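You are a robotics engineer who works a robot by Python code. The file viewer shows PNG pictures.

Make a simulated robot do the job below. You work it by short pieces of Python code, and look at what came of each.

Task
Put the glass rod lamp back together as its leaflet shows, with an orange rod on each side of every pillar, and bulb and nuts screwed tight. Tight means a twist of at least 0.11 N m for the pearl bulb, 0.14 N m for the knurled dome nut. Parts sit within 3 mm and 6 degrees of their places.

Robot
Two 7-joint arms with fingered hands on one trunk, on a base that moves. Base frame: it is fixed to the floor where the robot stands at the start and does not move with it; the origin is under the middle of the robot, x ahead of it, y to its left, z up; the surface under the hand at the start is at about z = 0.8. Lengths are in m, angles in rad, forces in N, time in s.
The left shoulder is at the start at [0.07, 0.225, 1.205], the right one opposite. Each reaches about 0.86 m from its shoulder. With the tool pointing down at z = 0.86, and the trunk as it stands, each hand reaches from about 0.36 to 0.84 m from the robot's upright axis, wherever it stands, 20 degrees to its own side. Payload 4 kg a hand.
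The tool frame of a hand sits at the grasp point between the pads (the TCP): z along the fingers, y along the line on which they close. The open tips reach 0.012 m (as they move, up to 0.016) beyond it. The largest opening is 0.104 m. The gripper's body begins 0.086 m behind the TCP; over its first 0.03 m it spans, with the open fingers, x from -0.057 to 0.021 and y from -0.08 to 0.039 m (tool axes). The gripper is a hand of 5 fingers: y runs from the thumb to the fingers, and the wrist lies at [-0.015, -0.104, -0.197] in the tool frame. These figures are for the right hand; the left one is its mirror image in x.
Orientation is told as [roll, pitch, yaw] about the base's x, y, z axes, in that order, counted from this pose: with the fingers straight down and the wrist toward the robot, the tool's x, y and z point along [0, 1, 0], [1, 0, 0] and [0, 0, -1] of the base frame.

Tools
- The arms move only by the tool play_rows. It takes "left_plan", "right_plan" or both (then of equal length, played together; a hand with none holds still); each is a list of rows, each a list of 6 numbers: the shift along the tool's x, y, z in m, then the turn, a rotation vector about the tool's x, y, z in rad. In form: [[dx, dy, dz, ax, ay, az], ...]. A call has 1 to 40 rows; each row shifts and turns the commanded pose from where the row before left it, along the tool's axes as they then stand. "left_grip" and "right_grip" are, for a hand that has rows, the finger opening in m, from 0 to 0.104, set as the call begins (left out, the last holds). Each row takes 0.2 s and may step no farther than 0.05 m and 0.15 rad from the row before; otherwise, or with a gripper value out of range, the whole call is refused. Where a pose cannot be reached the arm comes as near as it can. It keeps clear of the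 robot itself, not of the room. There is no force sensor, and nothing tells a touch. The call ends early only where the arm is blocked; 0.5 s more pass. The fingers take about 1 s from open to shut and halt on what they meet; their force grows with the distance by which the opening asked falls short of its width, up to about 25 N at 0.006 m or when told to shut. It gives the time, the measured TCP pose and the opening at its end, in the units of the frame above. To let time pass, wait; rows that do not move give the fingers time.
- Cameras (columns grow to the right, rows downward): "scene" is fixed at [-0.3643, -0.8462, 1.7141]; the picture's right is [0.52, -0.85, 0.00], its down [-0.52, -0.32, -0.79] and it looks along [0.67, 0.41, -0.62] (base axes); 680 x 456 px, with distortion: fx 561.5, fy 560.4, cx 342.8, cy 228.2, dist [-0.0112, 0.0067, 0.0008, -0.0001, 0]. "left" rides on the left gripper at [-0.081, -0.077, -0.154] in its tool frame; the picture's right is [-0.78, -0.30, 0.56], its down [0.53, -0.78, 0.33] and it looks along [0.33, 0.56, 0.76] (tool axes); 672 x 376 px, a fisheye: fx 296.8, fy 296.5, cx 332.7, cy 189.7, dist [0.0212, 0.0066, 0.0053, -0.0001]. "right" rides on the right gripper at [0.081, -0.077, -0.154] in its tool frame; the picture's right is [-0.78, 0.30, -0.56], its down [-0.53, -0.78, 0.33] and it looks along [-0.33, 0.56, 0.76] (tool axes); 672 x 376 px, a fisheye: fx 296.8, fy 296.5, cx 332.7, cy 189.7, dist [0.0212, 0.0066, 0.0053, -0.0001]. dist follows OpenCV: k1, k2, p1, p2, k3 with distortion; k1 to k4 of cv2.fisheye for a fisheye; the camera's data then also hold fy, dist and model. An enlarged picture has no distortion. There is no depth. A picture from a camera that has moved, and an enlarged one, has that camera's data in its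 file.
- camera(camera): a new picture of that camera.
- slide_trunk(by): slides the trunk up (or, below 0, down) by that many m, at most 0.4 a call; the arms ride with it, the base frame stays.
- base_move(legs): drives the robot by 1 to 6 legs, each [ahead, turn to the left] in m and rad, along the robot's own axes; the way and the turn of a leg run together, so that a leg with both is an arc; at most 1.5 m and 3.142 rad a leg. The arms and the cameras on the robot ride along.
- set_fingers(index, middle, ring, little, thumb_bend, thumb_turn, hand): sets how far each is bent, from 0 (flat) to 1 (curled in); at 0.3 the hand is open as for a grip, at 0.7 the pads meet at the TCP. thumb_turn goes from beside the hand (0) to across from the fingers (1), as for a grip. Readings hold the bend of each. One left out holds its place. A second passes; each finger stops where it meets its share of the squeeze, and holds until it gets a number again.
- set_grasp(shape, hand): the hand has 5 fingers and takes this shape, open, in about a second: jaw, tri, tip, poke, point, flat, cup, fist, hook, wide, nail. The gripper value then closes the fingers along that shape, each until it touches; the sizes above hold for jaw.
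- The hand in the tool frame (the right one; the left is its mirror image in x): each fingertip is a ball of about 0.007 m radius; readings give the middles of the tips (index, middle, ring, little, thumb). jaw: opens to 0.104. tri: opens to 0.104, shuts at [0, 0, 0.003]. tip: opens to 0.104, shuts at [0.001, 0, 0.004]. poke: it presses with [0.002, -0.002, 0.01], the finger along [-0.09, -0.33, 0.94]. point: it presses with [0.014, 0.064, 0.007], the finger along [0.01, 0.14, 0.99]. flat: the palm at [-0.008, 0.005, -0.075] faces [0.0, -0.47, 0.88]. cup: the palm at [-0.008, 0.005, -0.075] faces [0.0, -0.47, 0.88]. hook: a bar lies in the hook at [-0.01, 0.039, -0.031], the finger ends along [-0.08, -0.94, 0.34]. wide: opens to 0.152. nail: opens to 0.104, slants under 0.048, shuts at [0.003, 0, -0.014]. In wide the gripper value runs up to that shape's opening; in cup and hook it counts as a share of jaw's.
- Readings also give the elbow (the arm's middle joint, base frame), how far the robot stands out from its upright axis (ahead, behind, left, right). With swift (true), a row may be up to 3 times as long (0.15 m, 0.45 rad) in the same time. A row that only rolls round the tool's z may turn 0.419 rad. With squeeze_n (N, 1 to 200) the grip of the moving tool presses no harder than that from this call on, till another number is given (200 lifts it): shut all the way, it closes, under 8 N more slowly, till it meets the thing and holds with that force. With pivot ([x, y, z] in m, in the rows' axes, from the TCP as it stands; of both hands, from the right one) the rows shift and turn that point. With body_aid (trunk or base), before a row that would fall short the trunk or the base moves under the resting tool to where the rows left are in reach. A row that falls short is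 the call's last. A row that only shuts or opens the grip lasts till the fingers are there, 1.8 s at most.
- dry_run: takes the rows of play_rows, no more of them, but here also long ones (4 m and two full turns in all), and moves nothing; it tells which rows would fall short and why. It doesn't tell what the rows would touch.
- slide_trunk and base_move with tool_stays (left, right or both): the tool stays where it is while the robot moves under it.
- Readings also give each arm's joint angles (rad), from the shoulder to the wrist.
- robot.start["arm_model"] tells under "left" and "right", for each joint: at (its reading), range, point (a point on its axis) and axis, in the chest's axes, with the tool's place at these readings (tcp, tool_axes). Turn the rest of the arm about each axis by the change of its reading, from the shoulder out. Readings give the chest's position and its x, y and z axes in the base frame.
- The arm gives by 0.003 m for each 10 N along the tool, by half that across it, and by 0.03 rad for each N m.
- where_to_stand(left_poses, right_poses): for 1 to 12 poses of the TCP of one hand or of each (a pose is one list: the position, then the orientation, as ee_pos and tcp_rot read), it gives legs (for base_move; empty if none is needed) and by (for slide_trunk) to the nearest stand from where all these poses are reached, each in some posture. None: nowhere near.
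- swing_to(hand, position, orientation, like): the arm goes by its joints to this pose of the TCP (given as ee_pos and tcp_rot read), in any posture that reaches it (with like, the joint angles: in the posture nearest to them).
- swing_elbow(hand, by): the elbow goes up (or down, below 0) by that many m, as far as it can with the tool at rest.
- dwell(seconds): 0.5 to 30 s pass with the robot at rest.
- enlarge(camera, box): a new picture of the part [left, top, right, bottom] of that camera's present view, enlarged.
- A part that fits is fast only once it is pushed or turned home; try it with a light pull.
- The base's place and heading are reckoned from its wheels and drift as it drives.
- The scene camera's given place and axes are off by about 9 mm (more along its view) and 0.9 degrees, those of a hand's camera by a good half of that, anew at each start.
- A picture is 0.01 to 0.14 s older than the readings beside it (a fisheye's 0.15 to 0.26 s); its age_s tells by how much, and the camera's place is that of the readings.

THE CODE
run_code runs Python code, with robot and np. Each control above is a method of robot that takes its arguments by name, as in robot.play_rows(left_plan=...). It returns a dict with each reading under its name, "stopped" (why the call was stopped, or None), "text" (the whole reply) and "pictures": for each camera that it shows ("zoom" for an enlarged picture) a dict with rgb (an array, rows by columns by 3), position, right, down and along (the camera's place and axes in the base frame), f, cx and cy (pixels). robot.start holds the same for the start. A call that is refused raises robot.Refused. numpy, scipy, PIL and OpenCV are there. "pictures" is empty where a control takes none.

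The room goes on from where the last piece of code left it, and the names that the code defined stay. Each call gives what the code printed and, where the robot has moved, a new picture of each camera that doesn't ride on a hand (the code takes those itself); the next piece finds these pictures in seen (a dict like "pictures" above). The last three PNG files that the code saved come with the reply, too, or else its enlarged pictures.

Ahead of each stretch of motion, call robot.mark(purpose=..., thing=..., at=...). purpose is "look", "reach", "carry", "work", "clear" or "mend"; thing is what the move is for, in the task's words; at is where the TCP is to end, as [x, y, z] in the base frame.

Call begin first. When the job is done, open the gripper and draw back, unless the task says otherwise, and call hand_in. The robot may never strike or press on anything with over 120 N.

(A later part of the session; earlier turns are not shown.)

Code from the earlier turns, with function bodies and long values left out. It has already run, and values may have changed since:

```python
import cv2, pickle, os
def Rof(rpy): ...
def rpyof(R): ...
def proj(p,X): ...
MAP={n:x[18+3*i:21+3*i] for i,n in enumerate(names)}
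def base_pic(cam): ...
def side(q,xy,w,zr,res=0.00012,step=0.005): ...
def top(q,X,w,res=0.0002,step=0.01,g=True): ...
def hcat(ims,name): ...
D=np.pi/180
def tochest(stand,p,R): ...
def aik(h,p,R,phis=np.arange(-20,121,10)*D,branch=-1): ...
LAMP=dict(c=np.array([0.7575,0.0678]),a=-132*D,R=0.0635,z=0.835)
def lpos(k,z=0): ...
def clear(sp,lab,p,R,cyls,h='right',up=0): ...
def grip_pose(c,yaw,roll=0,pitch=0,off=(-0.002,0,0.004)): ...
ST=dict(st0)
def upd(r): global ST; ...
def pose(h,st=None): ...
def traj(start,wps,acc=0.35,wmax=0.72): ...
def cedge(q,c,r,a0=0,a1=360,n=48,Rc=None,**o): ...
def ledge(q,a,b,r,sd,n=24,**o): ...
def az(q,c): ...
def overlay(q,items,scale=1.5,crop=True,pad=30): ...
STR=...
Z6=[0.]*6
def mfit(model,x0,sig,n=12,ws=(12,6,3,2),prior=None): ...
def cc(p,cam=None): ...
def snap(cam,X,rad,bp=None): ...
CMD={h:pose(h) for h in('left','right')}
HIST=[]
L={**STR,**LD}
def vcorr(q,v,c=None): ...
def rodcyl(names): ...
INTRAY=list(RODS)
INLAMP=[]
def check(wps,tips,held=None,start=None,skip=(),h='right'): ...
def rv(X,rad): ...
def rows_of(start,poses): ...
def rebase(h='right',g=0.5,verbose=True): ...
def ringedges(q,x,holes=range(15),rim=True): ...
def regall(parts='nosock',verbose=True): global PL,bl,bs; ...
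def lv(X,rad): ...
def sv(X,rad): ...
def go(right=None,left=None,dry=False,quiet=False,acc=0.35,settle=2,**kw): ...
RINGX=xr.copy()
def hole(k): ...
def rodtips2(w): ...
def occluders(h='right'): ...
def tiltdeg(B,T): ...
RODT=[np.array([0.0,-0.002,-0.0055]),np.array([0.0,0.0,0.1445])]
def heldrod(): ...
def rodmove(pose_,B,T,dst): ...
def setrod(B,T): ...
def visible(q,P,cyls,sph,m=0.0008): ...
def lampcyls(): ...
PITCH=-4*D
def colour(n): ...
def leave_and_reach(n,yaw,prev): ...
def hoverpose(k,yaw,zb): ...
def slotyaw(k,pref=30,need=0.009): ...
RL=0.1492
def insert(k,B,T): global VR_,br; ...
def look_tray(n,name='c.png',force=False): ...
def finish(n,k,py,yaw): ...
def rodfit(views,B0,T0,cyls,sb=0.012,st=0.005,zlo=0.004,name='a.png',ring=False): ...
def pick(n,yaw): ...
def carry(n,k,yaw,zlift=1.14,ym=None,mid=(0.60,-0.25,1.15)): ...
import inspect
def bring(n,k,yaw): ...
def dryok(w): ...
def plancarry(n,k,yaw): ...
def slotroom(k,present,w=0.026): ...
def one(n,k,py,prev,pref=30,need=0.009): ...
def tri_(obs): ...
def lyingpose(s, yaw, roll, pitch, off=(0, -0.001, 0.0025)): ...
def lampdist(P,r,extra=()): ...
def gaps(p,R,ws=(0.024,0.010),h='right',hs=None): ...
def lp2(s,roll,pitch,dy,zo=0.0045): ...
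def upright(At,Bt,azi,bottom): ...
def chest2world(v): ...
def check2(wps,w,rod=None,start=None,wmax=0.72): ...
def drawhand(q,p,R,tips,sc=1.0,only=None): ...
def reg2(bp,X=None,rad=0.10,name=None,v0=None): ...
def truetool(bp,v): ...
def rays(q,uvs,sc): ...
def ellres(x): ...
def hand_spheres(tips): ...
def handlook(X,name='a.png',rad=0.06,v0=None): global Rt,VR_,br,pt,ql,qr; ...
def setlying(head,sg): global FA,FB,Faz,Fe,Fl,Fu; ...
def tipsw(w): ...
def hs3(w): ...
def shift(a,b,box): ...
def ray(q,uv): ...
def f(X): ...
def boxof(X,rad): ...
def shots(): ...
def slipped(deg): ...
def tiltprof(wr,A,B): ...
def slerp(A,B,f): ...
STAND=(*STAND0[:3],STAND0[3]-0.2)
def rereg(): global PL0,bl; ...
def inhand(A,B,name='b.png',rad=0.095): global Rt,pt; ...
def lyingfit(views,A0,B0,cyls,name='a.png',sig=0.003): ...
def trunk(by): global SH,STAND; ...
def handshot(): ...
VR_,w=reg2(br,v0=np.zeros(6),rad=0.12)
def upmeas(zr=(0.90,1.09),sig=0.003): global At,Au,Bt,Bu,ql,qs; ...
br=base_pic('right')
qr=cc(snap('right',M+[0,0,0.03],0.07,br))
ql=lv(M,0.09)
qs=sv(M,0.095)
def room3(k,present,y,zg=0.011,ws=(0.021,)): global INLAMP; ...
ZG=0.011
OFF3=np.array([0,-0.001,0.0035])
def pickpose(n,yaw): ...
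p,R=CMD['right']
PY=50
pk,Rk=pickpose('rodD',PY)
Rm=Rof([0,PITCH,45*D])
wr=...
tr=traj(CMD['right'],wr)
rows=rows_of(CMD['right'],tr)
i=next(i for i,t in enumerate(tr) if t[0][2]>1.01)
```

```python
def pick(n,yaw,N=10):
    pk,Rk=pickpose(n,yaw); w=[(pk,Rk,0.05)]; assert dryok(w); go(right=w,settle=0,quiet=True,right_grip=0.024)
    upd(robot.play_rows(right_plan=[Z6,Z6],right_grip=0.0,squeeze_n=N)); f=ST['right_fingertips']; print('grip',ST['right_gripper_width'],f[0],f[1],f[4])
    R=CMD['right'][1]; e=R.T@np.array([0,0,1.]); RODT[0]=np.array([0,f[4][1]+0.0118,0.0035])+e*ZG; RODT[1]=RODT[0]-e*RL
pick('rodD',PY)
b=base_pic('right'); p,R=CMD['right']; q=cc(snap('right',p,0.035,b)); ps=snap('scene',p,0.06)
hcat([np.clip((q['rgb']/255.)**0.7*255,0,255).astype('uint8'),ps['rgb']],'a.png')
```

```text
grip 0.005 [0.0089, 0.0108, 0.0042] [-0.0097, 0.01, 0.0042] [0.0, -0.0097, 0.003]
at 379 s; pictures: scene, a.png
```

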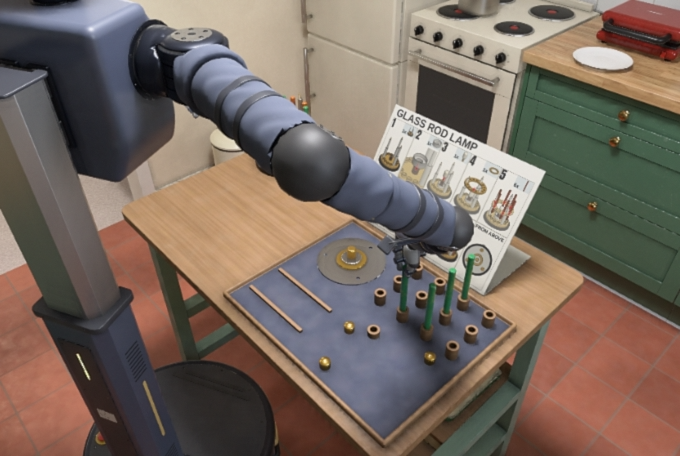

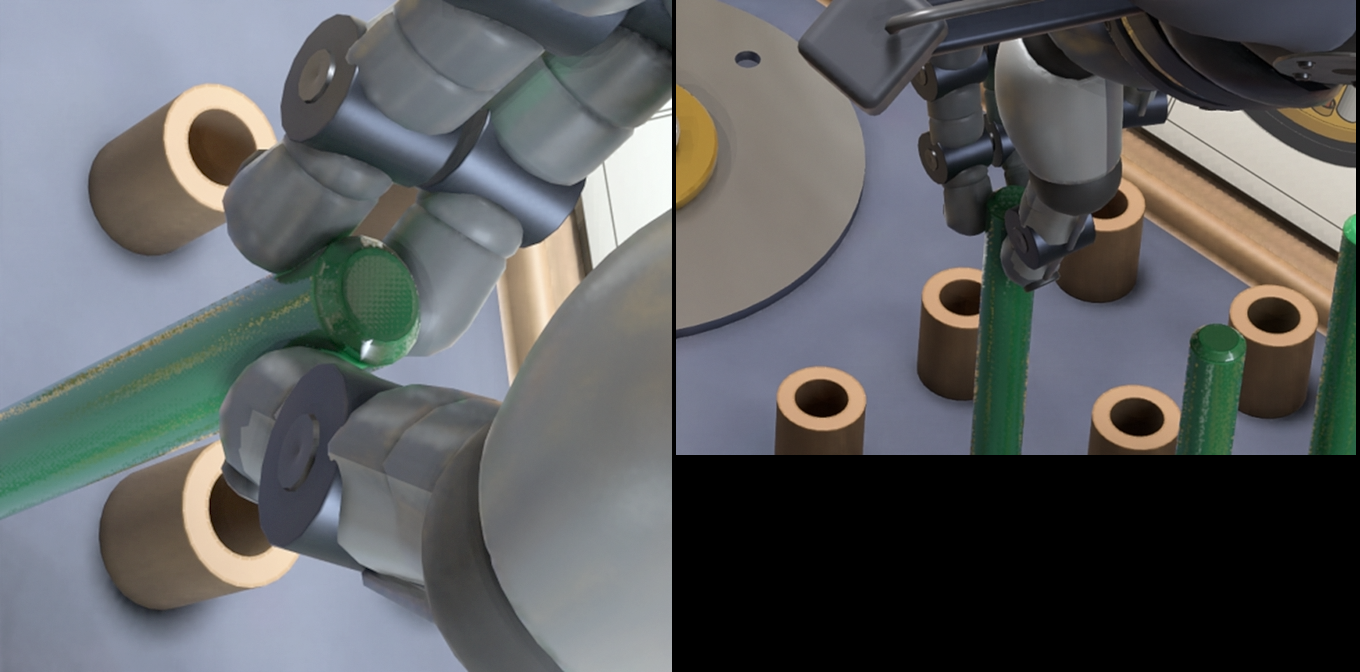

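```python
def carry(n,k,yaw,zlift=1.14,ym=None,mid=(0.61,-0.25,1.16),v=0.22):
    p,R=CMD['right']; ph,Rh=hoverpose(k,yaw,0.997); y0=rpyof(R)[2]/D
    Rm=Rof([0,PITCH,(max((y0+yaw)/2,10) if ym is None else ym)*D])
    return [(p+[0,0,0.035],R,0.08,0),(np.r_[p[:2],zlift],R,0.2,0.04),(np.array(mid),Rm,v,0.2),(np.r_[ph[:2],1.175],Rh,v,0.025),(ph,Rh,0.1)]
def plancarry(n,k,yaw,opts,v=0.22):
    for ym,mid in opts:
        wr=carry(n,k,yaw,ym=ym,mid=mid,v=v); w2=wr+[(wr[-1][0]-[0,0,0.168],wr[-1][1],0.2)]
        if dryok(wr) and dryok(w2): print('carry via',ym,mid,len(traj(CMD['right'],w2))); return wr
    raise RuntimeError('no carry in reach')
def rodlook(k,name='a.png'):
    global br,VR_,ql,qs,qr
    regall(verbose=False); p,R=CMD['right']; T0=p+R@RODT[0]; B0=p+R@RODT[1]; M=(B0+T0)/2
    ql,qs=lv(M,0.09),sv(M,0.09); br=base_pic('right'); VR_,w=reg2(br,v0=np.zeros(6),rad=0.11); qr=rv(M,0.085)
    B,T,s,info=rodfit([ql,qs,qr],B0,T0,lampcyls(),name=name)
    print('foot off hole',np.round((B-hole(k))*1000,1),'tilt',tiltdeg(B,T),'score',round(s,2),[tuple(map(float,i[1:])) for i in info]); return B,T,s
def bring(n,k,yaw,opts=((None,(0.61,-0.25,1.16)),),v=0.22):
    wr=plancarry(n,k,yaw,opts,v); dw,cl=check(wr,ST['right_fingertips'],heldrod(),skip=[n]); assert cl>0.004
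    robot.mark(purpose='carry',thing=colour(n),at=[float(a) for a in lpos(k,0.973)])
    go(right=wr); INTRAY.remove(n); f=ST['right_fingertips']; print('held',ST['right_gripper_width'],f[0],f[1],f[4])
    return rodlook(k)
for y in range(50,66,3): print(y,room3(8,INLAMP,y,ws=(0.021,0.006)))
B,T,s=bring('rodD',8,58)
```

```text
50 (8.7, 'r7', 'f1')
53 (9.6, 'r7', 'f1')
56 (10.0, 'r9', 'th')
59 (10.3, 'r9', 'th')
62 (10.0, 'r7', 'th')
65 (9.6, 'r7', 'th')
carry via None (0.61, -0.25, 1.16) 33
28 rows; wrist 0.344 0.558 clear mm 23.6 held row 27 leaflet 0.126 other hand 0.158
right: 30 rows, at [0.7954 0.1279 1.138 ] [-0.3 -4.2 57.8] err mm [-1.3  3.  -0.5] fk [-0.5  3.2  0.4] mrad [-0.4 -6.8 -3.7] w 0.0023 q [ 1.23  0.29 -1.    1.16  1.13 -1.12 -0.11] t 385.1
held 0.0023 [0.0086, 0.0102, 0.0046] [-0.0076, 0.0091, 0.0043] [0.0, -0.0097, 0.003]
scores [0.51 0.46 0.43 0.37 0.33] [-0.0003  0.0003  0.0002  0.0001  0.0044 -0.001 ]
foot off hole [-3.   6.2 76. ] tilt [ 1.55 -1.19] score 0.48 [(-4.0, -2.8, 0.98, 1.0), (-12.0, -5.0, 0.0, 0.0), (-6.6, -2.8, 0.89, 0.74)]
at 385 s; pictures: scene, a.png
```

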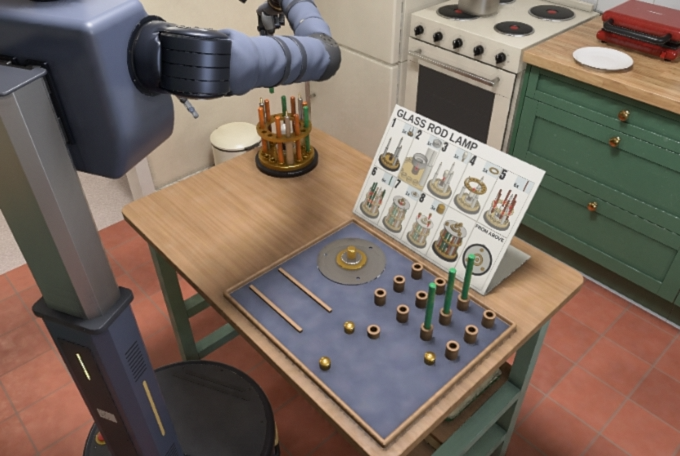

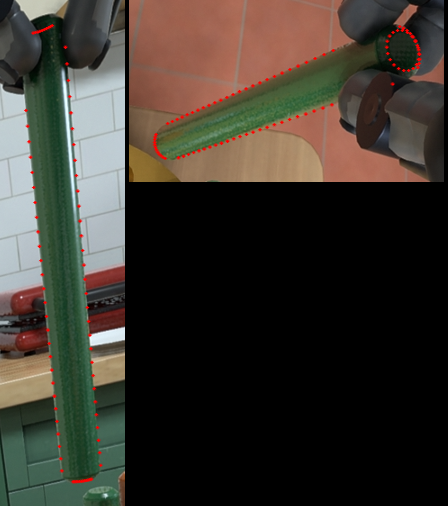

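```python
def tohover(k,B,T):
    c0=CMD['right']; w1=rodmove(c0,B,T,np.r_[hole(k)[:2],0.975]); w2=rodmove(c0,B,T,np.r_[hole(k)[:2],RINGX[2]+0.007]); setrod(B,T)
    wr=[(*w1,0.05,0.01),(*w2,0.09)]; assert dryok(wr); go(right=wr,acc=0.3,quiet=True); f=ST['right_fingertips']; print('held',ST['right_gripper_width'],f[0],f[1],f[4])
    return rodlook(k)
B,T,s=tohover(8,B,T)
```

```text
held 0.0023 [0.0076, 0.0104, 0.0033] [-0.0081, 0.0091, 0.0048] [0.0, -0.0097, 0.003]
scores [0.41 0.4  0.39 0.32 0.32] [ 0.0015 -0.0001  0.0003 -0.0209 -0.01   -0.0003]
foot off hole [-4.   0.5  6.2] tilt [-0.38  0.27] score 0.43 [(1.6, 1.8, 0.82, 0.58), (-3.6, -0.6, 0.16, 0.19), (-0.8, -2.8, 0.92, 0.57)]
at 387 s; pictures: scene, a.png
```

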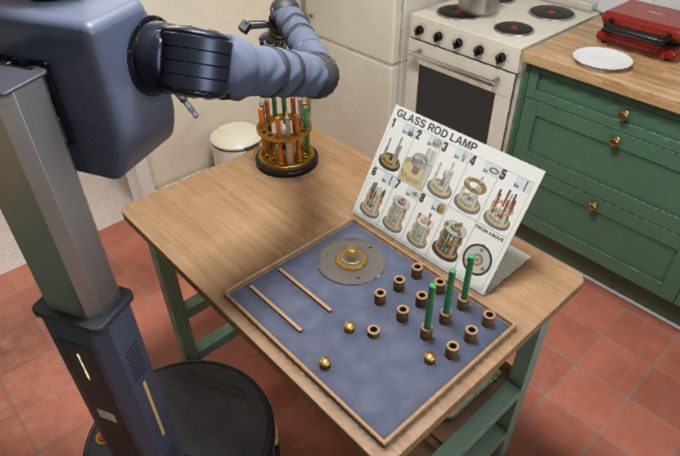

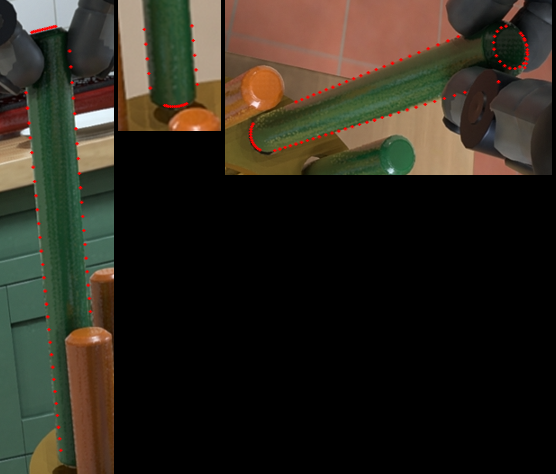

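```python
def reg2(bp,X=None,rad=0.10,name=None,v0=None):
    w=snap('right',np.r_[LAMP['c'],0.935] if X is None else X,rad,bp); q0=cc(w); hp,ap=occluders(); hp=hp.copy(); hp[:,3]+=0.004
    cy=lampcyls(); lim=lambda v:np.r_[v[:3],0.004*np.tanh(v[3:]/0.004)]
    def raw(v):
        q=vcorr(q0,lim(v)); o=ringedges(q,RINGX,holes=[k for k in range(15) if (k+6)%5 and (k+6)%15 not in INLAMP])
        for k in(0,5,10):
            o+=[ledge(q,lpos(k,0.924),lpos(k,0.977),0.00695,sd,14) for sd in(1,-1)]+[ledge(q,lpos(k,0.985),lpos(k,0.995),0.003,sd,5) for sd in(1,-1)]
            a=az(q,lpos(k)); o+=[cedge(q,lpos(k,L['ztop']),0.0058,a+60,a+150,5),cedge(q,lpos(k,L['ztop']),0.0058,a-150,a-60,5)]
        return o
    v0=np.zeros(6) if v0 is None else np.r_[v0[:3],0,0,0]
    masks=[visible(q,P,cy,hp,0.002)&((proj(q,P)>5)&(proj(q,P)<np.array(q['rgb'].shape[1::-1])-5)).all(1) for q,P,Pn,o in raw(v0)]
    mod=lambda v:[(q,P[m],Pn[m],o) for (q,P,Pn,o),m in zip(raw(v),masks) if m.sum()>=3]
    v=mfit(mod,v0,np.array([.0012]*3+[.001]*3),8,ws=(8,4,2),prior=lambda v:v/np.array([.002]*3+[.002]*3))
    return lim(v),w
B,T,s=rodlook(8)
ims=[side(q,hole(8),0.02,(0.905,0.965),0.0001) for q in(ql,qs)]; im=np.clip((top(qr,hole(8),0.025,0.0001) if False else rv(hole(8),0.03)['rgb'])/255.,0,1)**0.7*255
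hcat(ims+[cv2.resize(im.astype('uint8'),(600,600))],'b.png'); print(az(ql,hole(8)),az(qs,hole(8)),az(qr,hole(8)))
```

```text
scores [0.52 0.52 0.5  0.49 0.49] [ 0.0007  0.001   0.0037 -0.0011  0.0039 -0.0001]
foot off hole [-2.7  1.5  5.7] tilt [ 0.09 -0.95] score 0.42 [(1.8, 1.8, 0.82, 0.58), (-3.6, -0.6, 0.16, 0.19), (-1.6, -0.0, 0.91, 0.57)]
145.2230293665382 -140.17143932955986 -166.50779634074718
at 387 s; pictures: a.png, b.png
```

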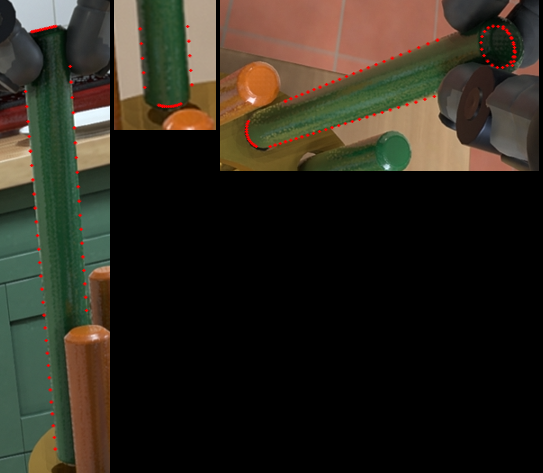

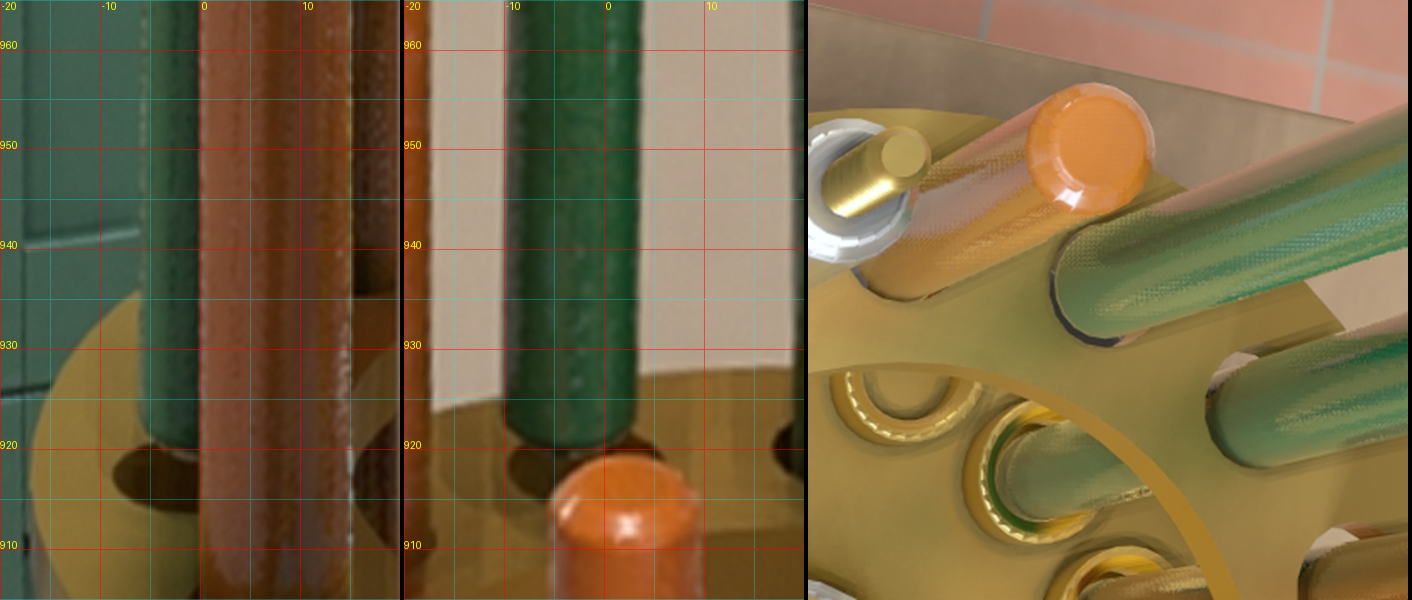

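```python
def refitring():
    global RINGX
    regall(verbose=False); views=[lv(np.r_[LAMP['c'],0.915],0.095),sv(np.r_[LAMP['c'],0.915],0.095)]; hp,ap=occluders(); cy=lampcyls(); free=[k for k in range(15) if (k+6)%5 and (k+6)%15 not in INLAMP]
    X=lambda y:RINGX+np.array([y[0],y[1],y[2],0,0,y[3]/0.064])
    raw=lambda y:[e for q in views for e in ringedges(q,X(y),holes=free)]
    masks=[visible(q,P,cy,np.r_[hp,ap],0.002) for q,P,Pn,o in raw(np.zeros(4))]
    mod=lambda y:[(q,P[m],Pn[m],o) for (q,P,Pn,o),m in zip(raw(y),masks) if m.sum()>=3]
    y=mfit(mod,np.zeros(4),np.array([.0008,.0008,.0002,.0006]),8,ws=(8,4,2),prior=lambda y:y/np.array([.002,.002,.0004,.002]))
    hcat([overlay(q,mod(y),1.0,pad=25) for q in views],'c.png'); RINGX=X(y); print('ring off centre',np.round((RINGX[:2]-LAMP['c'])*1000,1),'z',round(RINGX[2],4),'hole-socket',[(k,np.round((hole(k)-lpos(k))[:2]*1000,1).tolist()) for k in(2,8,12,13)])
refitring(); B,T,s=rodlook(8)
```

```text
scores [0.63 0.63 0.63 0.62 0.62] [-0.001   0.0017  0.0001 -0.0002]
ring off centre [-0.6  0.7] z 0.9185 hole-socket [(2, [-0.7, 0.7]), (8, [-0.6, 0.7]), (12, [-0.6, 0.8]), (13, [-0.6, 0.8])]
scores [0.65 0.64 0.64 0.63 0.63] [ 0.0007  0.001   0.0001 -0.0011  0.0045 -0.0002]
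foot off hole [-3.4 -0.5  5.6] tilt [ 0.73 -0.68] score 0.47 [(1.8, 1.8, 0.82, 0.58), (-3.6, -0.6, 0.16, 0.19), (-1.2, -0.2, 0.92, 0.56)]
at 387 s; pictures: c.png, a.png
```

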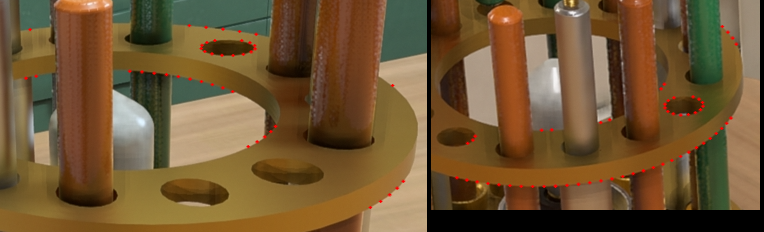

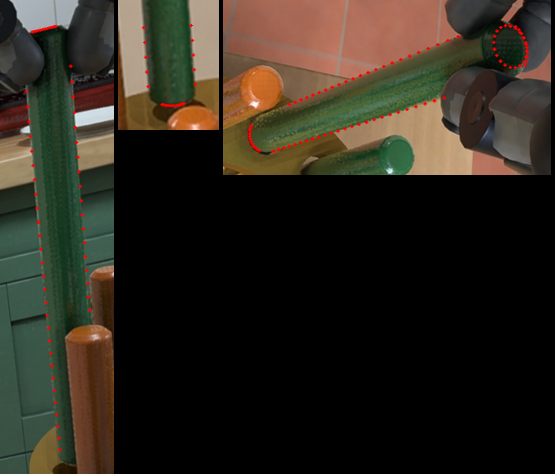

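```python
def insert(k,B,T):
    global br,VR_
    c0=CMD['right']; ax=(hole(k)[:2]+lpos(k)[:2])/2; zend=0.9806-RL
    w1=rodmove(c0,B,T,np.r_[hole(k)[:2],RINGX[2]+0.002]); w2=rodmove(c0,B,T,np.r_[hole(k)[:2],RINGX[2]-0.008]); w3=rodmove(c0,B,T,np.r_[ax,L['zs']+0.006]); w4=rodmove(c0,B,T,np.r_[lpos(k)[:2],zend])
    wr=[(*w1,0.015,0.001),(*w2,0.02,0.002),(*w3,0.07,0.002),(*w4,0.018)]; check2(wr,0.006); assert dryok(wr)
    setrod(B,T); go(right=wr,acc=0.2,quiet=True); f=ST['right_fingertips']; print('held',ST['right_gripper_width'],f[0],f[1],f[4])
    regall(verbose=False); M=np.r_[lpos(k)[:2],0.91]; views=[lv(M,0.09),sv(M,0.09)]
    br=base_pic('right'); VR_,w=reg2(br); views.append(rv(M+[0,0,0.04],0.06))
    B2,T2,s,info=rodfit(views,lpos(k,zend),lpos(k,zend+RL),lampcyls(),sb=0.006,st=0.004,ring=True,name=None)
    print('seated? foot off',np.round((B2-lpos(k))[:2]*1000,1),'top off',np.round((T2-lpos(k))[:2]*1000,1),'top z',round(T2[2],4),'score',round(s,2),'hand err',np.round((pose('right')[0]-CMD['right'][0])*1000,1))
    hcat([side(v,lpos(k),0.016,(0.825,1.0),0.00025) for v in views[:2]]+[views[2]['rgb']],'b.png'); return B2,T2
B=B+[0.0003,0.0001,0]; B2,T2=insert(8,B,T); INLAMP.append(8)
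```

```text
13 rows; hand 4.6 ('r7', 'f1', 12) rod 1000 () leaflet 0.255 wrist 0.562 0.584
held 0.0023 [0.0076, 0.0104, 0.0033] [-0.0081, 0.0091, 0.0048] [0.0, -0.0097, 0.003]
scores [0.47 0.46 0.44 0.44 0.41] [ 0.0003  0.0018 -0.0007 -0.      0.0001  0.0016]
seated? foot off [0.3 1. ] top off [ 0.4 -1.3] top z 0.9825 score 0.44 hand err [-0.6  0.8  0.5]
at 390 s; pictures: scene, b.png
```

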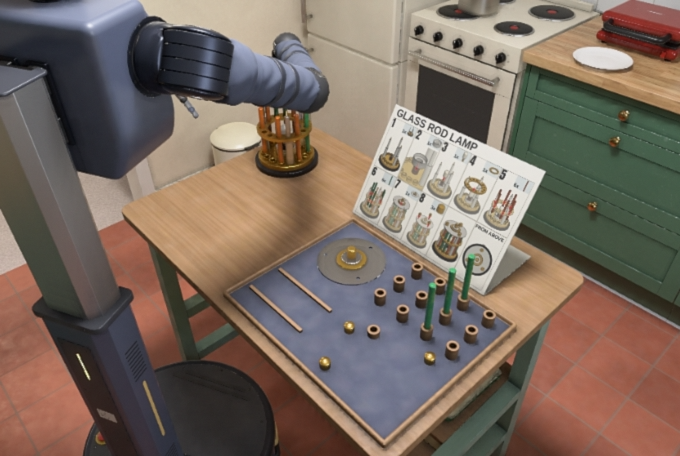

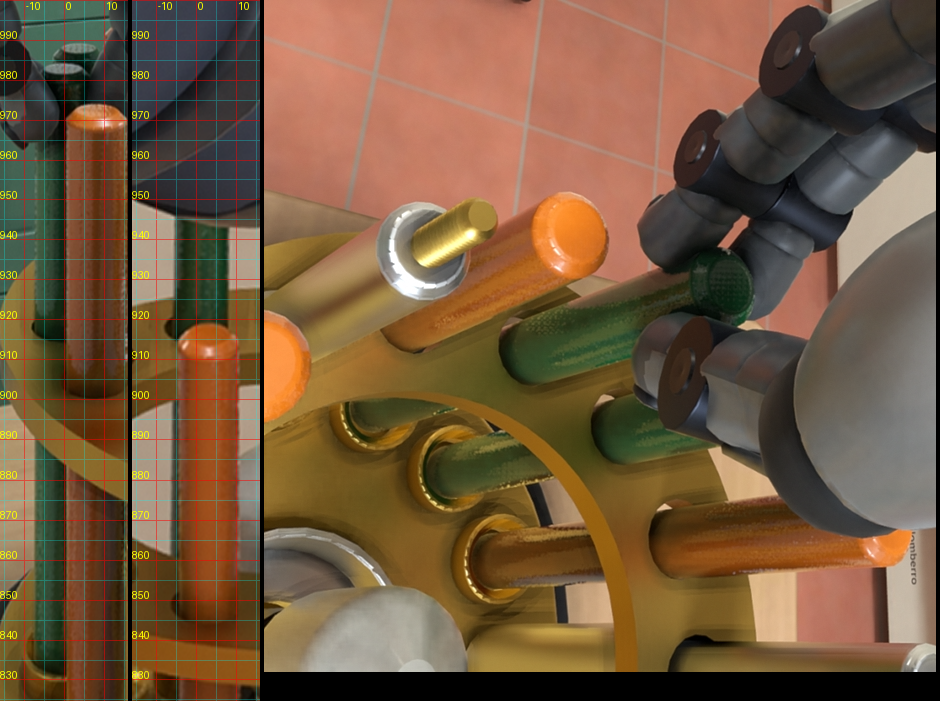

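```python
def room3(k,present,y,zg=0.011,ws=(0.021,0.006),oy=0.002,n=2):
    global INLAMP
    keep=INLAMP; INLAMP=present
    try: g=gaps(*grip_pose(lpos(k,0.9803-zg),y*D,0,PITCH,off=(0,oy,0.0035)),ws=ws)[:n]
    finally: INLAMP=keep
    return g
for oy in(0.002,-0.001,-0.004):
    print('oy',oy)
    for k,pr,ys in[(2,[],(88,92,96,100)),(12,[],(-45,-38,-30,-24)),(13,[12],(-4,0,4))]:
        print(' ',k,[(y,room3(k,INLAMP+pr,y,oy=oy,n=1,ws=(0.019,))[0],room3(k,INLAMP+pr,y,oy=oy,n=1,ws=(0.006,))[0][0]) for y in ys])
```

```text
oy 0.002
  2 [(88, (3.2, 'r3', 'f1'), 2.3), (92, (4.4, 'r3', 'f1'), 2.8), (96, (5.5, 'r1', 'f0'), 3.4), (100, (4.3, 'r1', 'f0'), 3.0)]
  12 [(-45, (11.6, 'r11', 'f0'), 7.4), (-38, (9.6, 'r11', 'f0'), 6.1), (-30, (7.2, 'r11', 'f0'), 4.6), (-24, (5.5, 'r11', 'f0'), 3.6)]
  13 [(-4, (4.4, 'r14', 'f1'), 2.8), (0, (5.5, 'r12', 'f0'), 3.4), (4, (4.3, 'r12', 'f0'), 3.0)]
oy -0.001
  2 [(88, (4.4, 'r3', 'f1'), 2.4), (92, (5.8, 'r3', 'f1'), 3.3), (96, (7.0, 'r1', 'f0'), 4.2), (100, (5.6, 'r1', 'f0'), 3.3)]
  12 [(-45, (11.1, 'r14', 'f1'), 9.2), (-38, (11.6, 'r11', 'f0'), 7.5), (-30, (9.0, 'r11', 'f0'), 5.6), (-24, (7.0, 'r11', 'f0'), 4.2)]
  13 [(-4, (5.8, 'r14', 'f1'), 3.3), (0, (7.0, 'r12', 'f0'), 4.2), (4, (5.6, 'r12', 'f0'), 3.3)]
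oy -0.004
  2 [(88, (6.0, 'r3', 'f1'), 3.1), (92, (7.5, 'r3', 'f1'), 4.2), (96, (8.7, 'r1', 'f0'), 5.3), (100, (7.3, 'r1', 'f0'), 4.1)]
  12 [(-45, (10.8, 'r14', 'f1'), 10.7), (-38, (13.5, 'r11', 'th'), 9.3), (-30, (10.9, 'r11', 'f0'), 7.0), (-24, (8.7, 'r11', 'f0'), 5.3)]
  13 [(-4, (7.5, 'r14', 'f1'), 4.2), (0, (8.7, 'r12', 'f0'), 5.3), (4, (7.3, 'r12', 'f0'), 4.1)]
at 390 s; pictures: none, as the robot has not moved
```

```python
OFF3=np.array([0,0.0005,0.0035])
def leave_and_reach(n,yaw,prev,ym=None):
    p,R=CMD['right']; pk,Rk=pickpose(n,yaw); y0=rpyof(R)[2]/D
    mid=np.array([0.59,-0.24,1.04]); Rm=Rof([0,PITCH,(max((y0+yaw)/2,10) if ym is None else ym)*D])
    wr=[(p+[0,0,0.018],R,0.08,0),(np.r_[p[:2],1.045],R,0.18,0.022),(mid,Rm,0.23,0.2),(pk+[0,0,0.07],Rk,0.23,0.035),(pk+[0,0,0.028],Rk,0.1)]
    keep=INLAMP.pop()
    try: dw,cl=check(wr,tipsw(0.022))
    finally: INLAMP.append(keep)
    assert dryok(wr) and dryok(wr+[(pk,Rk,0.1)]) and cl>0.002
    robot.mark(purpose='clear',thing=prev,at=[float(p[0]),float(p[1]),1.045])
    upd(robot.play_rows(right_plan=[Z6],right_grip=0.022))
    robot.mark(purpose='reach',thing=colour(n),at=[float(a) for a in pk])
    go(right=wr)
def pick(n,yaw,N=10):
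    pk,Rk=pickpose(n,yaw); w=[(pk,Rk,0.05)]; assert dryok(w); go(right=w,settle=0,quiet=True)
    upd(robot.play_rows(right_plan=[Z6,Z6],right_grip=0.0,squeeze_n=N)); f=ST['right_fingertips']; print('grip',ST['right_gripper_width'],f[0],f[1],f[4])
    R=CMD['right'][1]; e=R.T@np.array([0,0,1.]); RODT[0]=np.array([0,f[4][1]+0.0118,0.0035])+e*ZG; RODT[1]=RODT[0]-e*RL
    b=base_pic('right'); q=cc(snap('right',CMD['right'][0],0.03,b)); hcat([cv2.resize(np.clip((q['rgb']/255.)**0.7*255,0,255).astype('uint8'),(420,420))],'b.png')
    assert 0.017<(f[0][1]+f[1][1])/2-f[4][1]<0.0235 and abs(f[0][1]-f[1][1])<0.004,'check the grip'
PY=55; leave_and_reach('rodI',PY,'green rod',ym=60); look_tray('rodI'); pick('rodI',PY); print(ST['right_joint angles'])
```

```text
24 rows; wrist 0.378 0.588 clear mm 10.5 f1 row 0 leaflet 0.122 other hand 0.135
right: 26 rows, at [ 0.4774 -0.6133  0.9793] [-0.3 -4.  55.1] err mm [0.2 0.5 1.6] fk [-0.4  0.1  1.3] mrad [-2.7 -4.2  1.7] w 0.0231 q [ 1.71  1.79 -2.42  0.95  2.77 -1.23 -2.07] t 396.9
seen [('rodG', [-0.2, 0.5]), ('rodH', [0.7, 0.4]), ('rodI', [1.0, 0.4]), ('lidh1', [0.6, 1.1]), ('lidh2', [0.8, 1.1]), ('lidh3', [0.3, 0.9]), ('knob', [0.6, 1.0])]
true-cmd [-0.7 -0.2  0.6] [ 1.2 -0.9  1.1]
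grip 0.0064 [0.0091, 0.0097, 0.0041] [-0.009, 0.0091, 0.004] [0.0011, -0.0106, 0.0034]
[2.628, 2.136, -2.353, 0.874, 1.773, -1.566, -1.824]
at 401 s; pictures: scene, c.png, b.png
```

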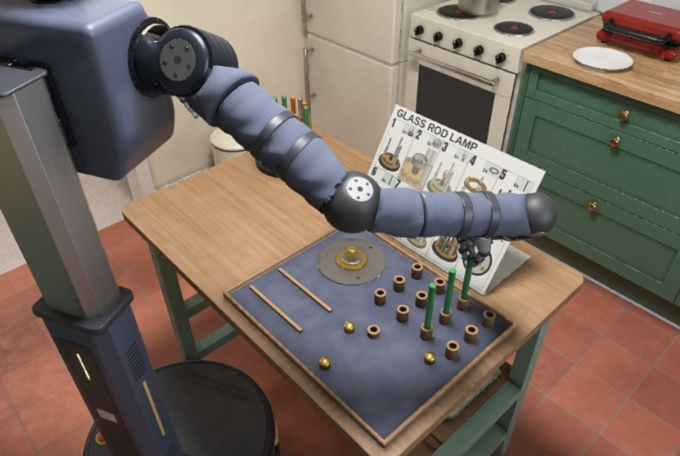

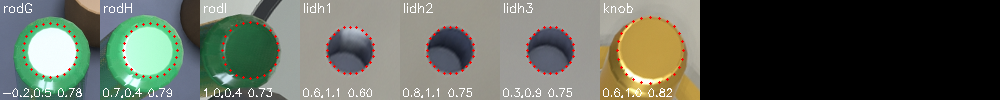

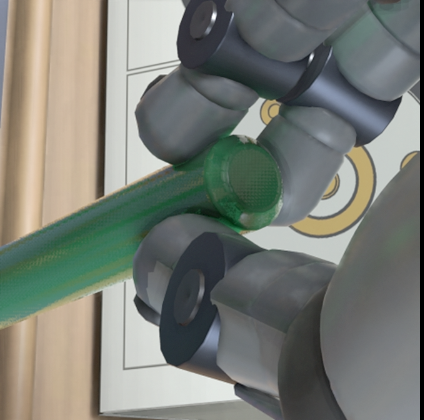

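```python
yaw=96
for mid in [(0.57,-0.25,1.16),(0.61,-0.25,1.16)]:
    o=[]
    for ym in [45,55,65,75,85]:
        wr=carry('rodI',2,yaw,ym=ym,mid=mid); w2=wr+[(wr[-1][0]-[0,0,0.168],wr[-1][1],0.2)]
        o.append((ym,int(dryok(wr)),int(dryok(w2))))
    print(mid,o)
wr=carry('rodI',2,yaw); check(wr,ST['right_fingertips'],heldrod(),skip=['rodI']); print(ST['right_elbow'])
for p,R in traj(CMD['right'],wr)[::3]:
    o=aik('right',*tochest(STAND,p,R),phis=np.arange(0,121,20)*D,branch=-1); print(np.round(p,2),[(round(b[1]/D),round(float(b[0]),2)) for b in o])
```

```text
(0.57, -0.25, 1.16) [(45, 1, 1), (55, 1, 1), (65, 1, 1), (75, 1, 1), (85, 1, 1)]
(0.61, -0.25, 1.16) [(45, 1, 1), (55, 1, 1), (65, 1, 1), (75, 1, 1), (85, 1, 1)]
26 rows; wrist 0.409 0.593 clear mm 23.6 held row 25 leaflet 0.072 other hand 0.265
[0.2251, -0.4863, 1.2007]
[ 0.48 -0.61  0.96] [(0, 0.12), (20, 0.27), (20, 0.15), (40, 0.43), (40, 0.23), (60, 0.43), (60, 0.09), (80, 0.22)]
[ 0.48 -0.61  1.02] [(0, 0.02), (20, 0.19), (20, 0.19), (40, 0.37), (40, 0.37), (60, 0.19), (60, 0.36), (80, 0.38), (100, 0.09)]
[ 0.48 -0.61  1.13] [(20, 0.08), (20, 0.08), (40, 0.23), (40, 0.27), (60, 0.45), (80, 0.37), (100, 0.04)]
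[ 0.52 -0.5   1.15] [(20, 0.12), (20, 0.12), (40, 0.31), (40, 0.36), (60, 0.57), (80, 0.4), (100, 0.06)]
[ 0.56 -0.38  1.15] [(20, 0.17), (40, 0.45), (40, 0.27), (60, 0.66), (80, 0.49), (100, 0.13)]
[ 0.61 -0.26  1.16] [(20, 0.18), (40, 0.47), (60, 0.65), (80, 0.64), (100, 0.27)]
[ 0.68 -0.14  1.17] [(20, 0.16), (40, 0.43), (60, 0.69), (80, 0.76), (100, 0.25), (100, 0.14)]
[ 0.74 -0.04  1.17] [(20, 0.18), (40, 0.39), (60, 0.6), (80, 0.8), (100, 0.46), (120, 0.06), (120, 0.01)]
[0.77 0.01 1.15] [(0, 0.1), (20, 0.24), (40, 0.41), (60, 0.59), (80, 0.76), (100, 0.47), (120, 0.08)]
at 401 s; pictures: scene
```

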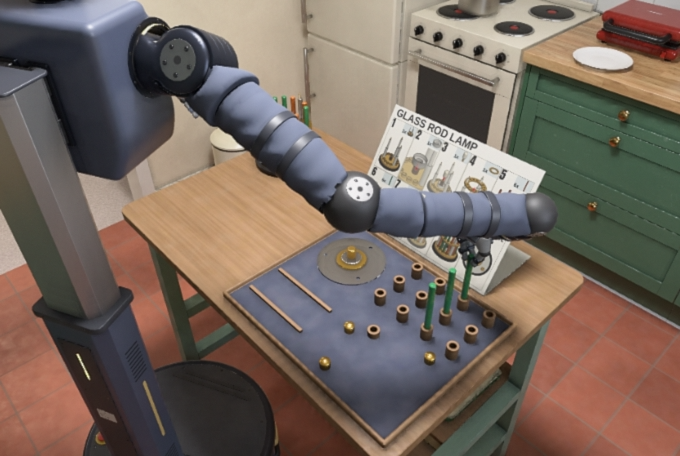

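```python
B,T,s=bring('rodI',2,96,opts=((65,(0.60,-0.25,1.16)),),v=0.2)
```

```text
carry via 65 (0.6, -0.25, 1.16) 33
27 rows; wrist 0.386 0.593 clear mm 23.6 held row 26 leaflet 0.072 other hand 0.265
right: 29 rows, at [0.7706 0.0091 1.1387] [-0.3 -4.  96. ] err mm [0.7 1.1 0.1] fk [ 1.9 -0.4  0.7] mrad [ 0.8 -4.9 -0.9] w 0.0064 q [ 1.66  0.55 -1.83  1.05  2.41 -1.08 -1.21] t 407.4
held 0.0064 [0.0085, 0.009, 0.0029] [-0.0084, 0.0089, 0.003] [0.0001, -0.0112, 0.0026]
scores [0.47 0.46 0.44 0.41 0.41] [-0.0005  0.0014 -0.0032  0.0002  0.004  -0.0007]
foot off hole [ 4.2 -0.8 76.9] tilt [-1.18  1.11] score 0.4 [(-3.0, -1.8, 1.0, 0.7), (3.6, -1.0, 0.82, 0.67), (3.4, -0.0, 0.89, 0.58)]
at 407 s; pictures: scene, a.png
```

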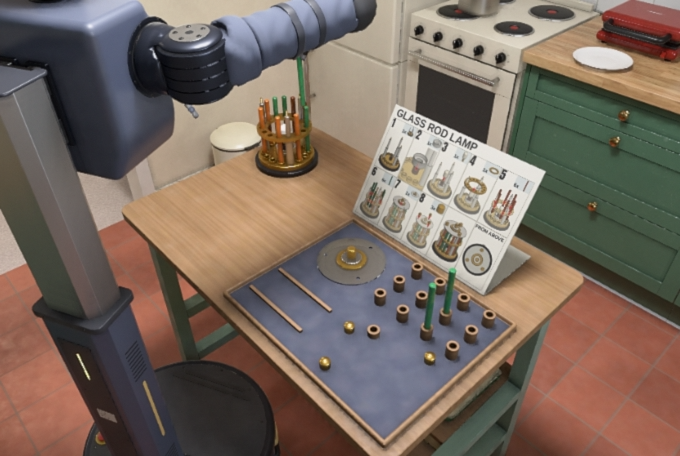

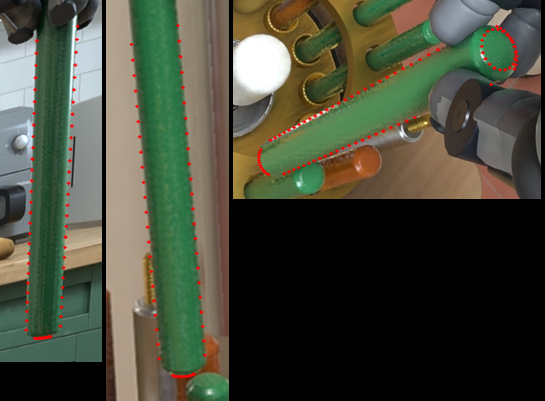

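```python
B,T,s=tohover(2,B,T); hcat([side(q,hole(2),0.02,(0.905,0.965),0.00015) for q in(ql,qs)],'b.png')
```

```text
held 0.0064 [0.0085, 0.009, 0.0029] [-0.0084, 0.0089, 0.003] [0.0001, -0.0112, 0.0026]
scores [0.45 0.41 0.38 0.38 0.37] [ 0.0007  0.0003 -0.0004 -0.      0.002  -0.0008]
foot off hole [-0.3 -0.7  7.1] tilt [0.11 0.46] score 0.43 [(0.6, -0.0, 1.0, 0.59), (0.4, -0.2, 0.97, 0.7), (0.0, -0.4, 0.89, 0.61)]
at 409 s; pictures: scene, a.png, b.png
```

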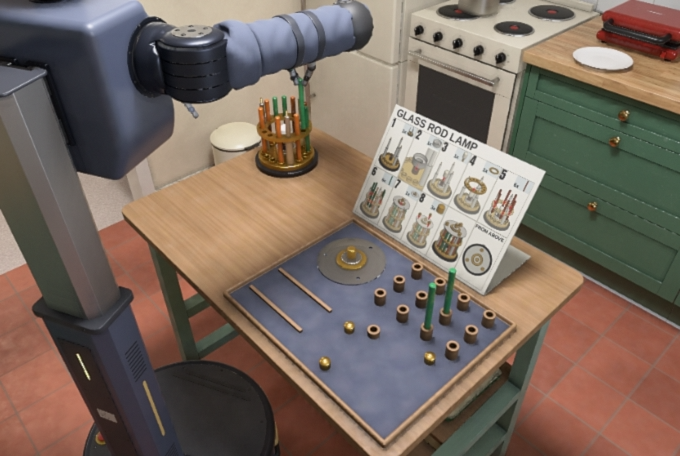

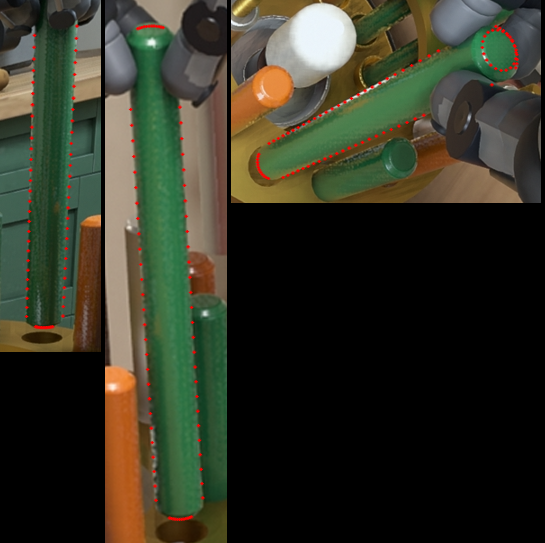

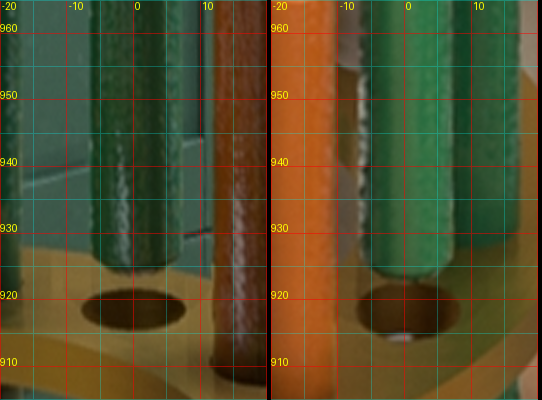

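```python
B2,T2=insert(2,B,T); INLAMP.append(2); print(ST['right_joint angles'])
```

```text
13 rows; hand 1.9 ('r1', 'f0', 10) rod 1000 () leaflet 0.123 wrist 0.584 0.607
held 0.0065 [0.0084, 0.0081, 0.0044] [-0.0093, 0.0088, 0.0043] [0.0001, -0.0112, 0.0026]
scores [0.59 0.54 0.52 0.46 0.45] [ 0.0005  0.0029 -0.0016  0.0002  0.0008 -0.0007]
seated? foot off [1.4 1.9] top off [-0.7 -1.6] top z 0.9818 score 0.44 hand err [1.9 2.3 1.2]
[1.311, 0.443, -1.74, 0.791, 2.407, -1.0, -1.482]
at 412 s; pictures: scene, b.png
```

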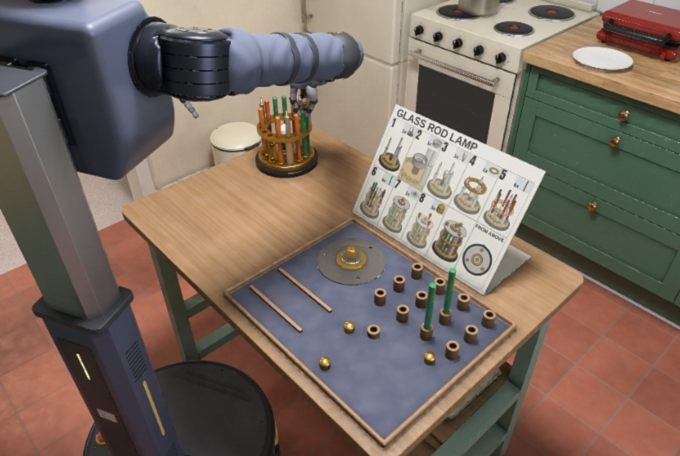

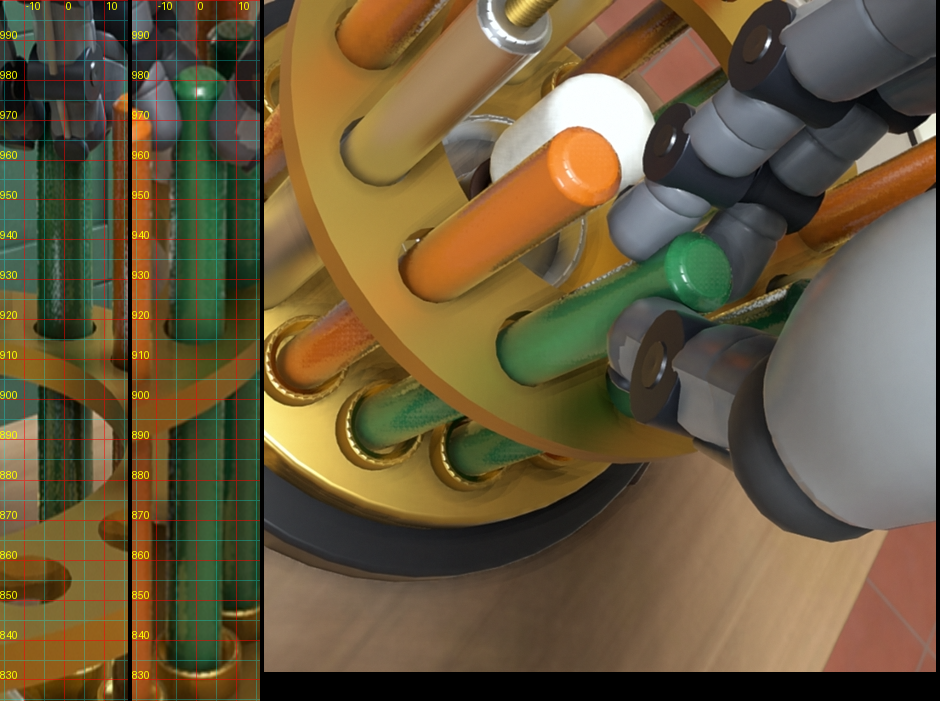

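```python
PY=45; leave_and_reach('rodH',PY,'green rod',ym=62); look_tray('rodH'); pick('rodH',PY); print(ST['right_joint angles'],ST['right_elbow'])
yaw=-33
for mid in [(0.57,-0.25,1.16),(0.61,-0.25,1.16)]:
    o=[]
    for ym in [5,15,25,35,45]:
        wr=carry('rodH',12,yaw,ym=ym,mid=mid); w2=wr+[(wr[-1][0]-[0,0,0.168],wr[-1][1],0.2)]
        o.append((ym,int(dryok(wr)),int(dryok(w2))))
    print(mid,o)
```

```text
22 rows; wrist 0.38 0.602 clear mm 4.3 f0 row 0 leaflet 0.121 other hand 0.224
right: 24 rows, at [ 0.419  -0.5952  0.9782] [-0.3 -4.2 45.1] err mm [-0.2  2.8  0.5] fk [ 0.8  1.4 -0.6] mrad [-2.  -6.5  1.2] w 0.0222 q [ 1.85  2.17 -2.18  1.26  2.31 -1.18 -1.75] t 419.0
seen [('rodG', [-0.1, -0.2]), ('rodH', [-0.5, 0.2]), ('lidh1', [-0.3, -0.7]), ('lidh2', [-0.2, -0.3]), ('lidh3', [-0.1, -0.5]), ('knob', [-0.3, -0.4])]
true-cmd [0.1 0.3 1.1] [-0.4 -4.5  0.3]
grip 0.0054 [0.0088, 0.0069, 0.0041] [-0.0086, 0.0097, 0.0041] [-0.0003, -0.0119, 0.0029]
[1.944, 2.154, -2.302, 1.194, 2.32, -1.155, -1.808] [0.1399, -0.502, 1.2734]
(0.57, -0.25, 1.16) [(5, 1, 0), (15, 1, 1), (25, 1, 1), (35, 1, 1), (45, 1, 1)]
(0.61, -0.25, 1.16) [(5, 1, 1), (15, 1, 1), (25, 1, 1), (35, 1, 1), (45, 1, 1)]
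at 422 s; pictures: scene, c.png, b.png
```

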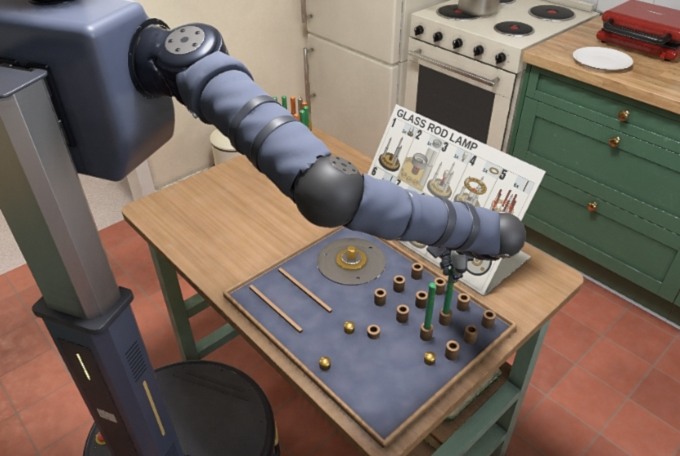

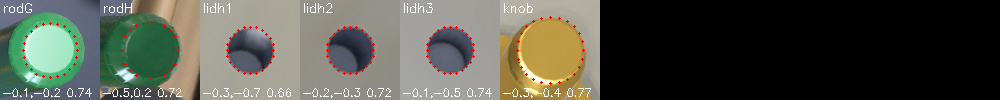

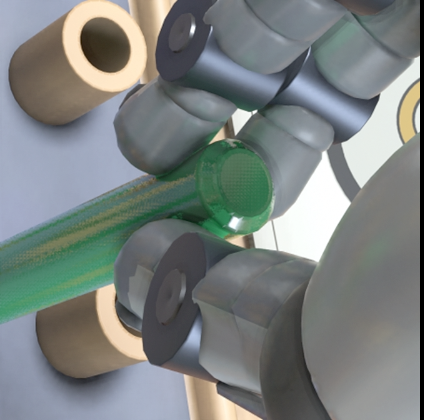

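```python
B,T,s=bring('rodH',12,-33,opts=((35,(0.60,-0.25,1.16)),(35,(0.61,-0.25,1.16))),v=0.2)
```

```text
carry via 35 (0.6, -0.25, 1.16) 34
29 rows; wrist 0.283 0.548 clear mm 23.9 held row 28 leaflet 0.131 other hand 0.172
right: 31 rows, at [0.7074 0.1004 1.1359] [ -0.1  -4.2 -33.2] err mm [ 1.6 -0.2 -2.8] fk [ 2.  -0.2 -3.6] mrad [-3.4 -1.6 -4.2] w 0.0046 q [ 1.58  0.14 -1.66  1.44  0.96 -1.83  2.02] t 428.6
held 0.0046 [0.0088, 0.0069, 0.0041] [-0.0086, 0.0097, 0.0041] [-0.0003, -0.0119, 0.0029]
scores [0.62 0.62 0.62 0.61 0.56] [-0.0028  0.0033  0.001   0.0001 -0.0005 -0.0005]
foot off hole [ 0.6 -1.1 75.7] tilt [0.39 0.4 ] score 0.46 [(-1.0, -0.8, 0.98, 0.61), (1.0, 2.6, 0.7, 0.85), (0.4, -1.8, 0.89, 0.65)]
at 429 s; pictures: scene, a.png
```

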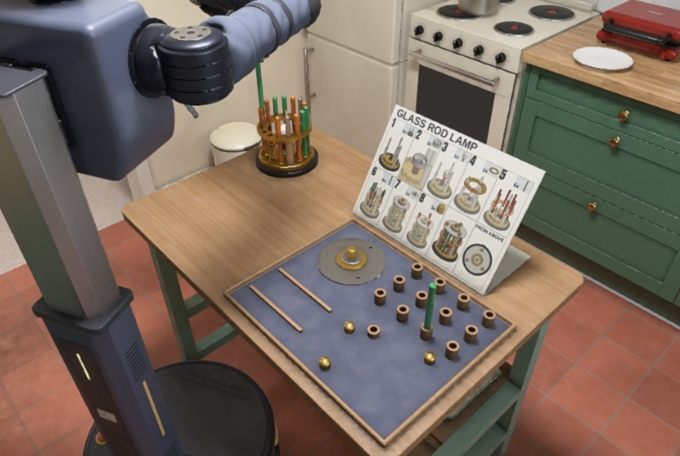

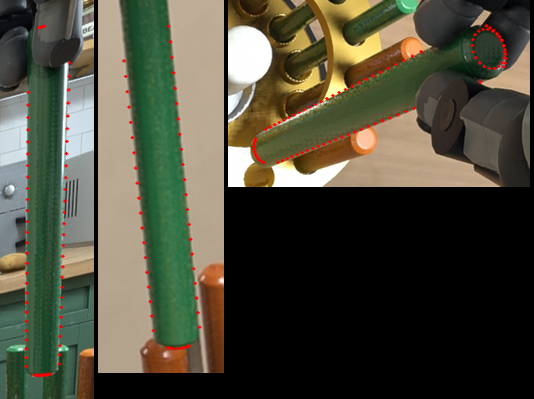

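```python
B,T,s=tohover(12,B,T)
assert s>0.33 and np.abs(tiltdeg(B,T)).max()<2.5 and np.linalg.norm((B-hole(12))[:2])<0.005 and 0.002<B[2]-RINGX[2]<0.011,'check the hover'
B2,T2=insert(12,B,T); INLAMP.append(12); print(ST['right_joint angles'])
```

```text
held 0.0046 [0.0088, 0.0069, 0.0041] [-0.0086, 0.0097, 0.0041] [-0.0003, -0.0119, 0.0029]
scores [0.72 0.72 0.72 0.71 0.71] [-0.0037  0.0017 -0.0004 -0.0004  0.0013  0.    ]
foot off hole [-0.2  1.3  6.2] tilt [ 0.35 -0.29] score 0.5 [(-0.4, -1.8, 0.99, 0.52), (-1.2, -0.0, 0.98, 0.74), (0.0, -1.0, 0.91, 0.67)]
13 rows; hand 6.8 ('r11', 'f0', 11) rod 1000 () leaflet 0.306 wrist 0.511 0.535
held 0.0045 [0.0088, 0.0069, 0.0041] [-0.0086, 0.0097, 0.0041] [-0.0003, -0.0119, 0.0029]
scores [0.63 0.62 0.6  0.6  0.59] [-0.0021  0.0007 -0.0011 -0.0004  0.0002  0.0005]
seated? foot off [ 0.3 -0.9] top off [-0.5 -0.3] top z 0.9808 score 0.44 hand err [ 3.1  0.3 -2.5]
[1.316, 0.084, -1.82, 1.278, 0.752, -1.616, 2.138]
at 434 s; pictures: scene, a.png, b.png
```

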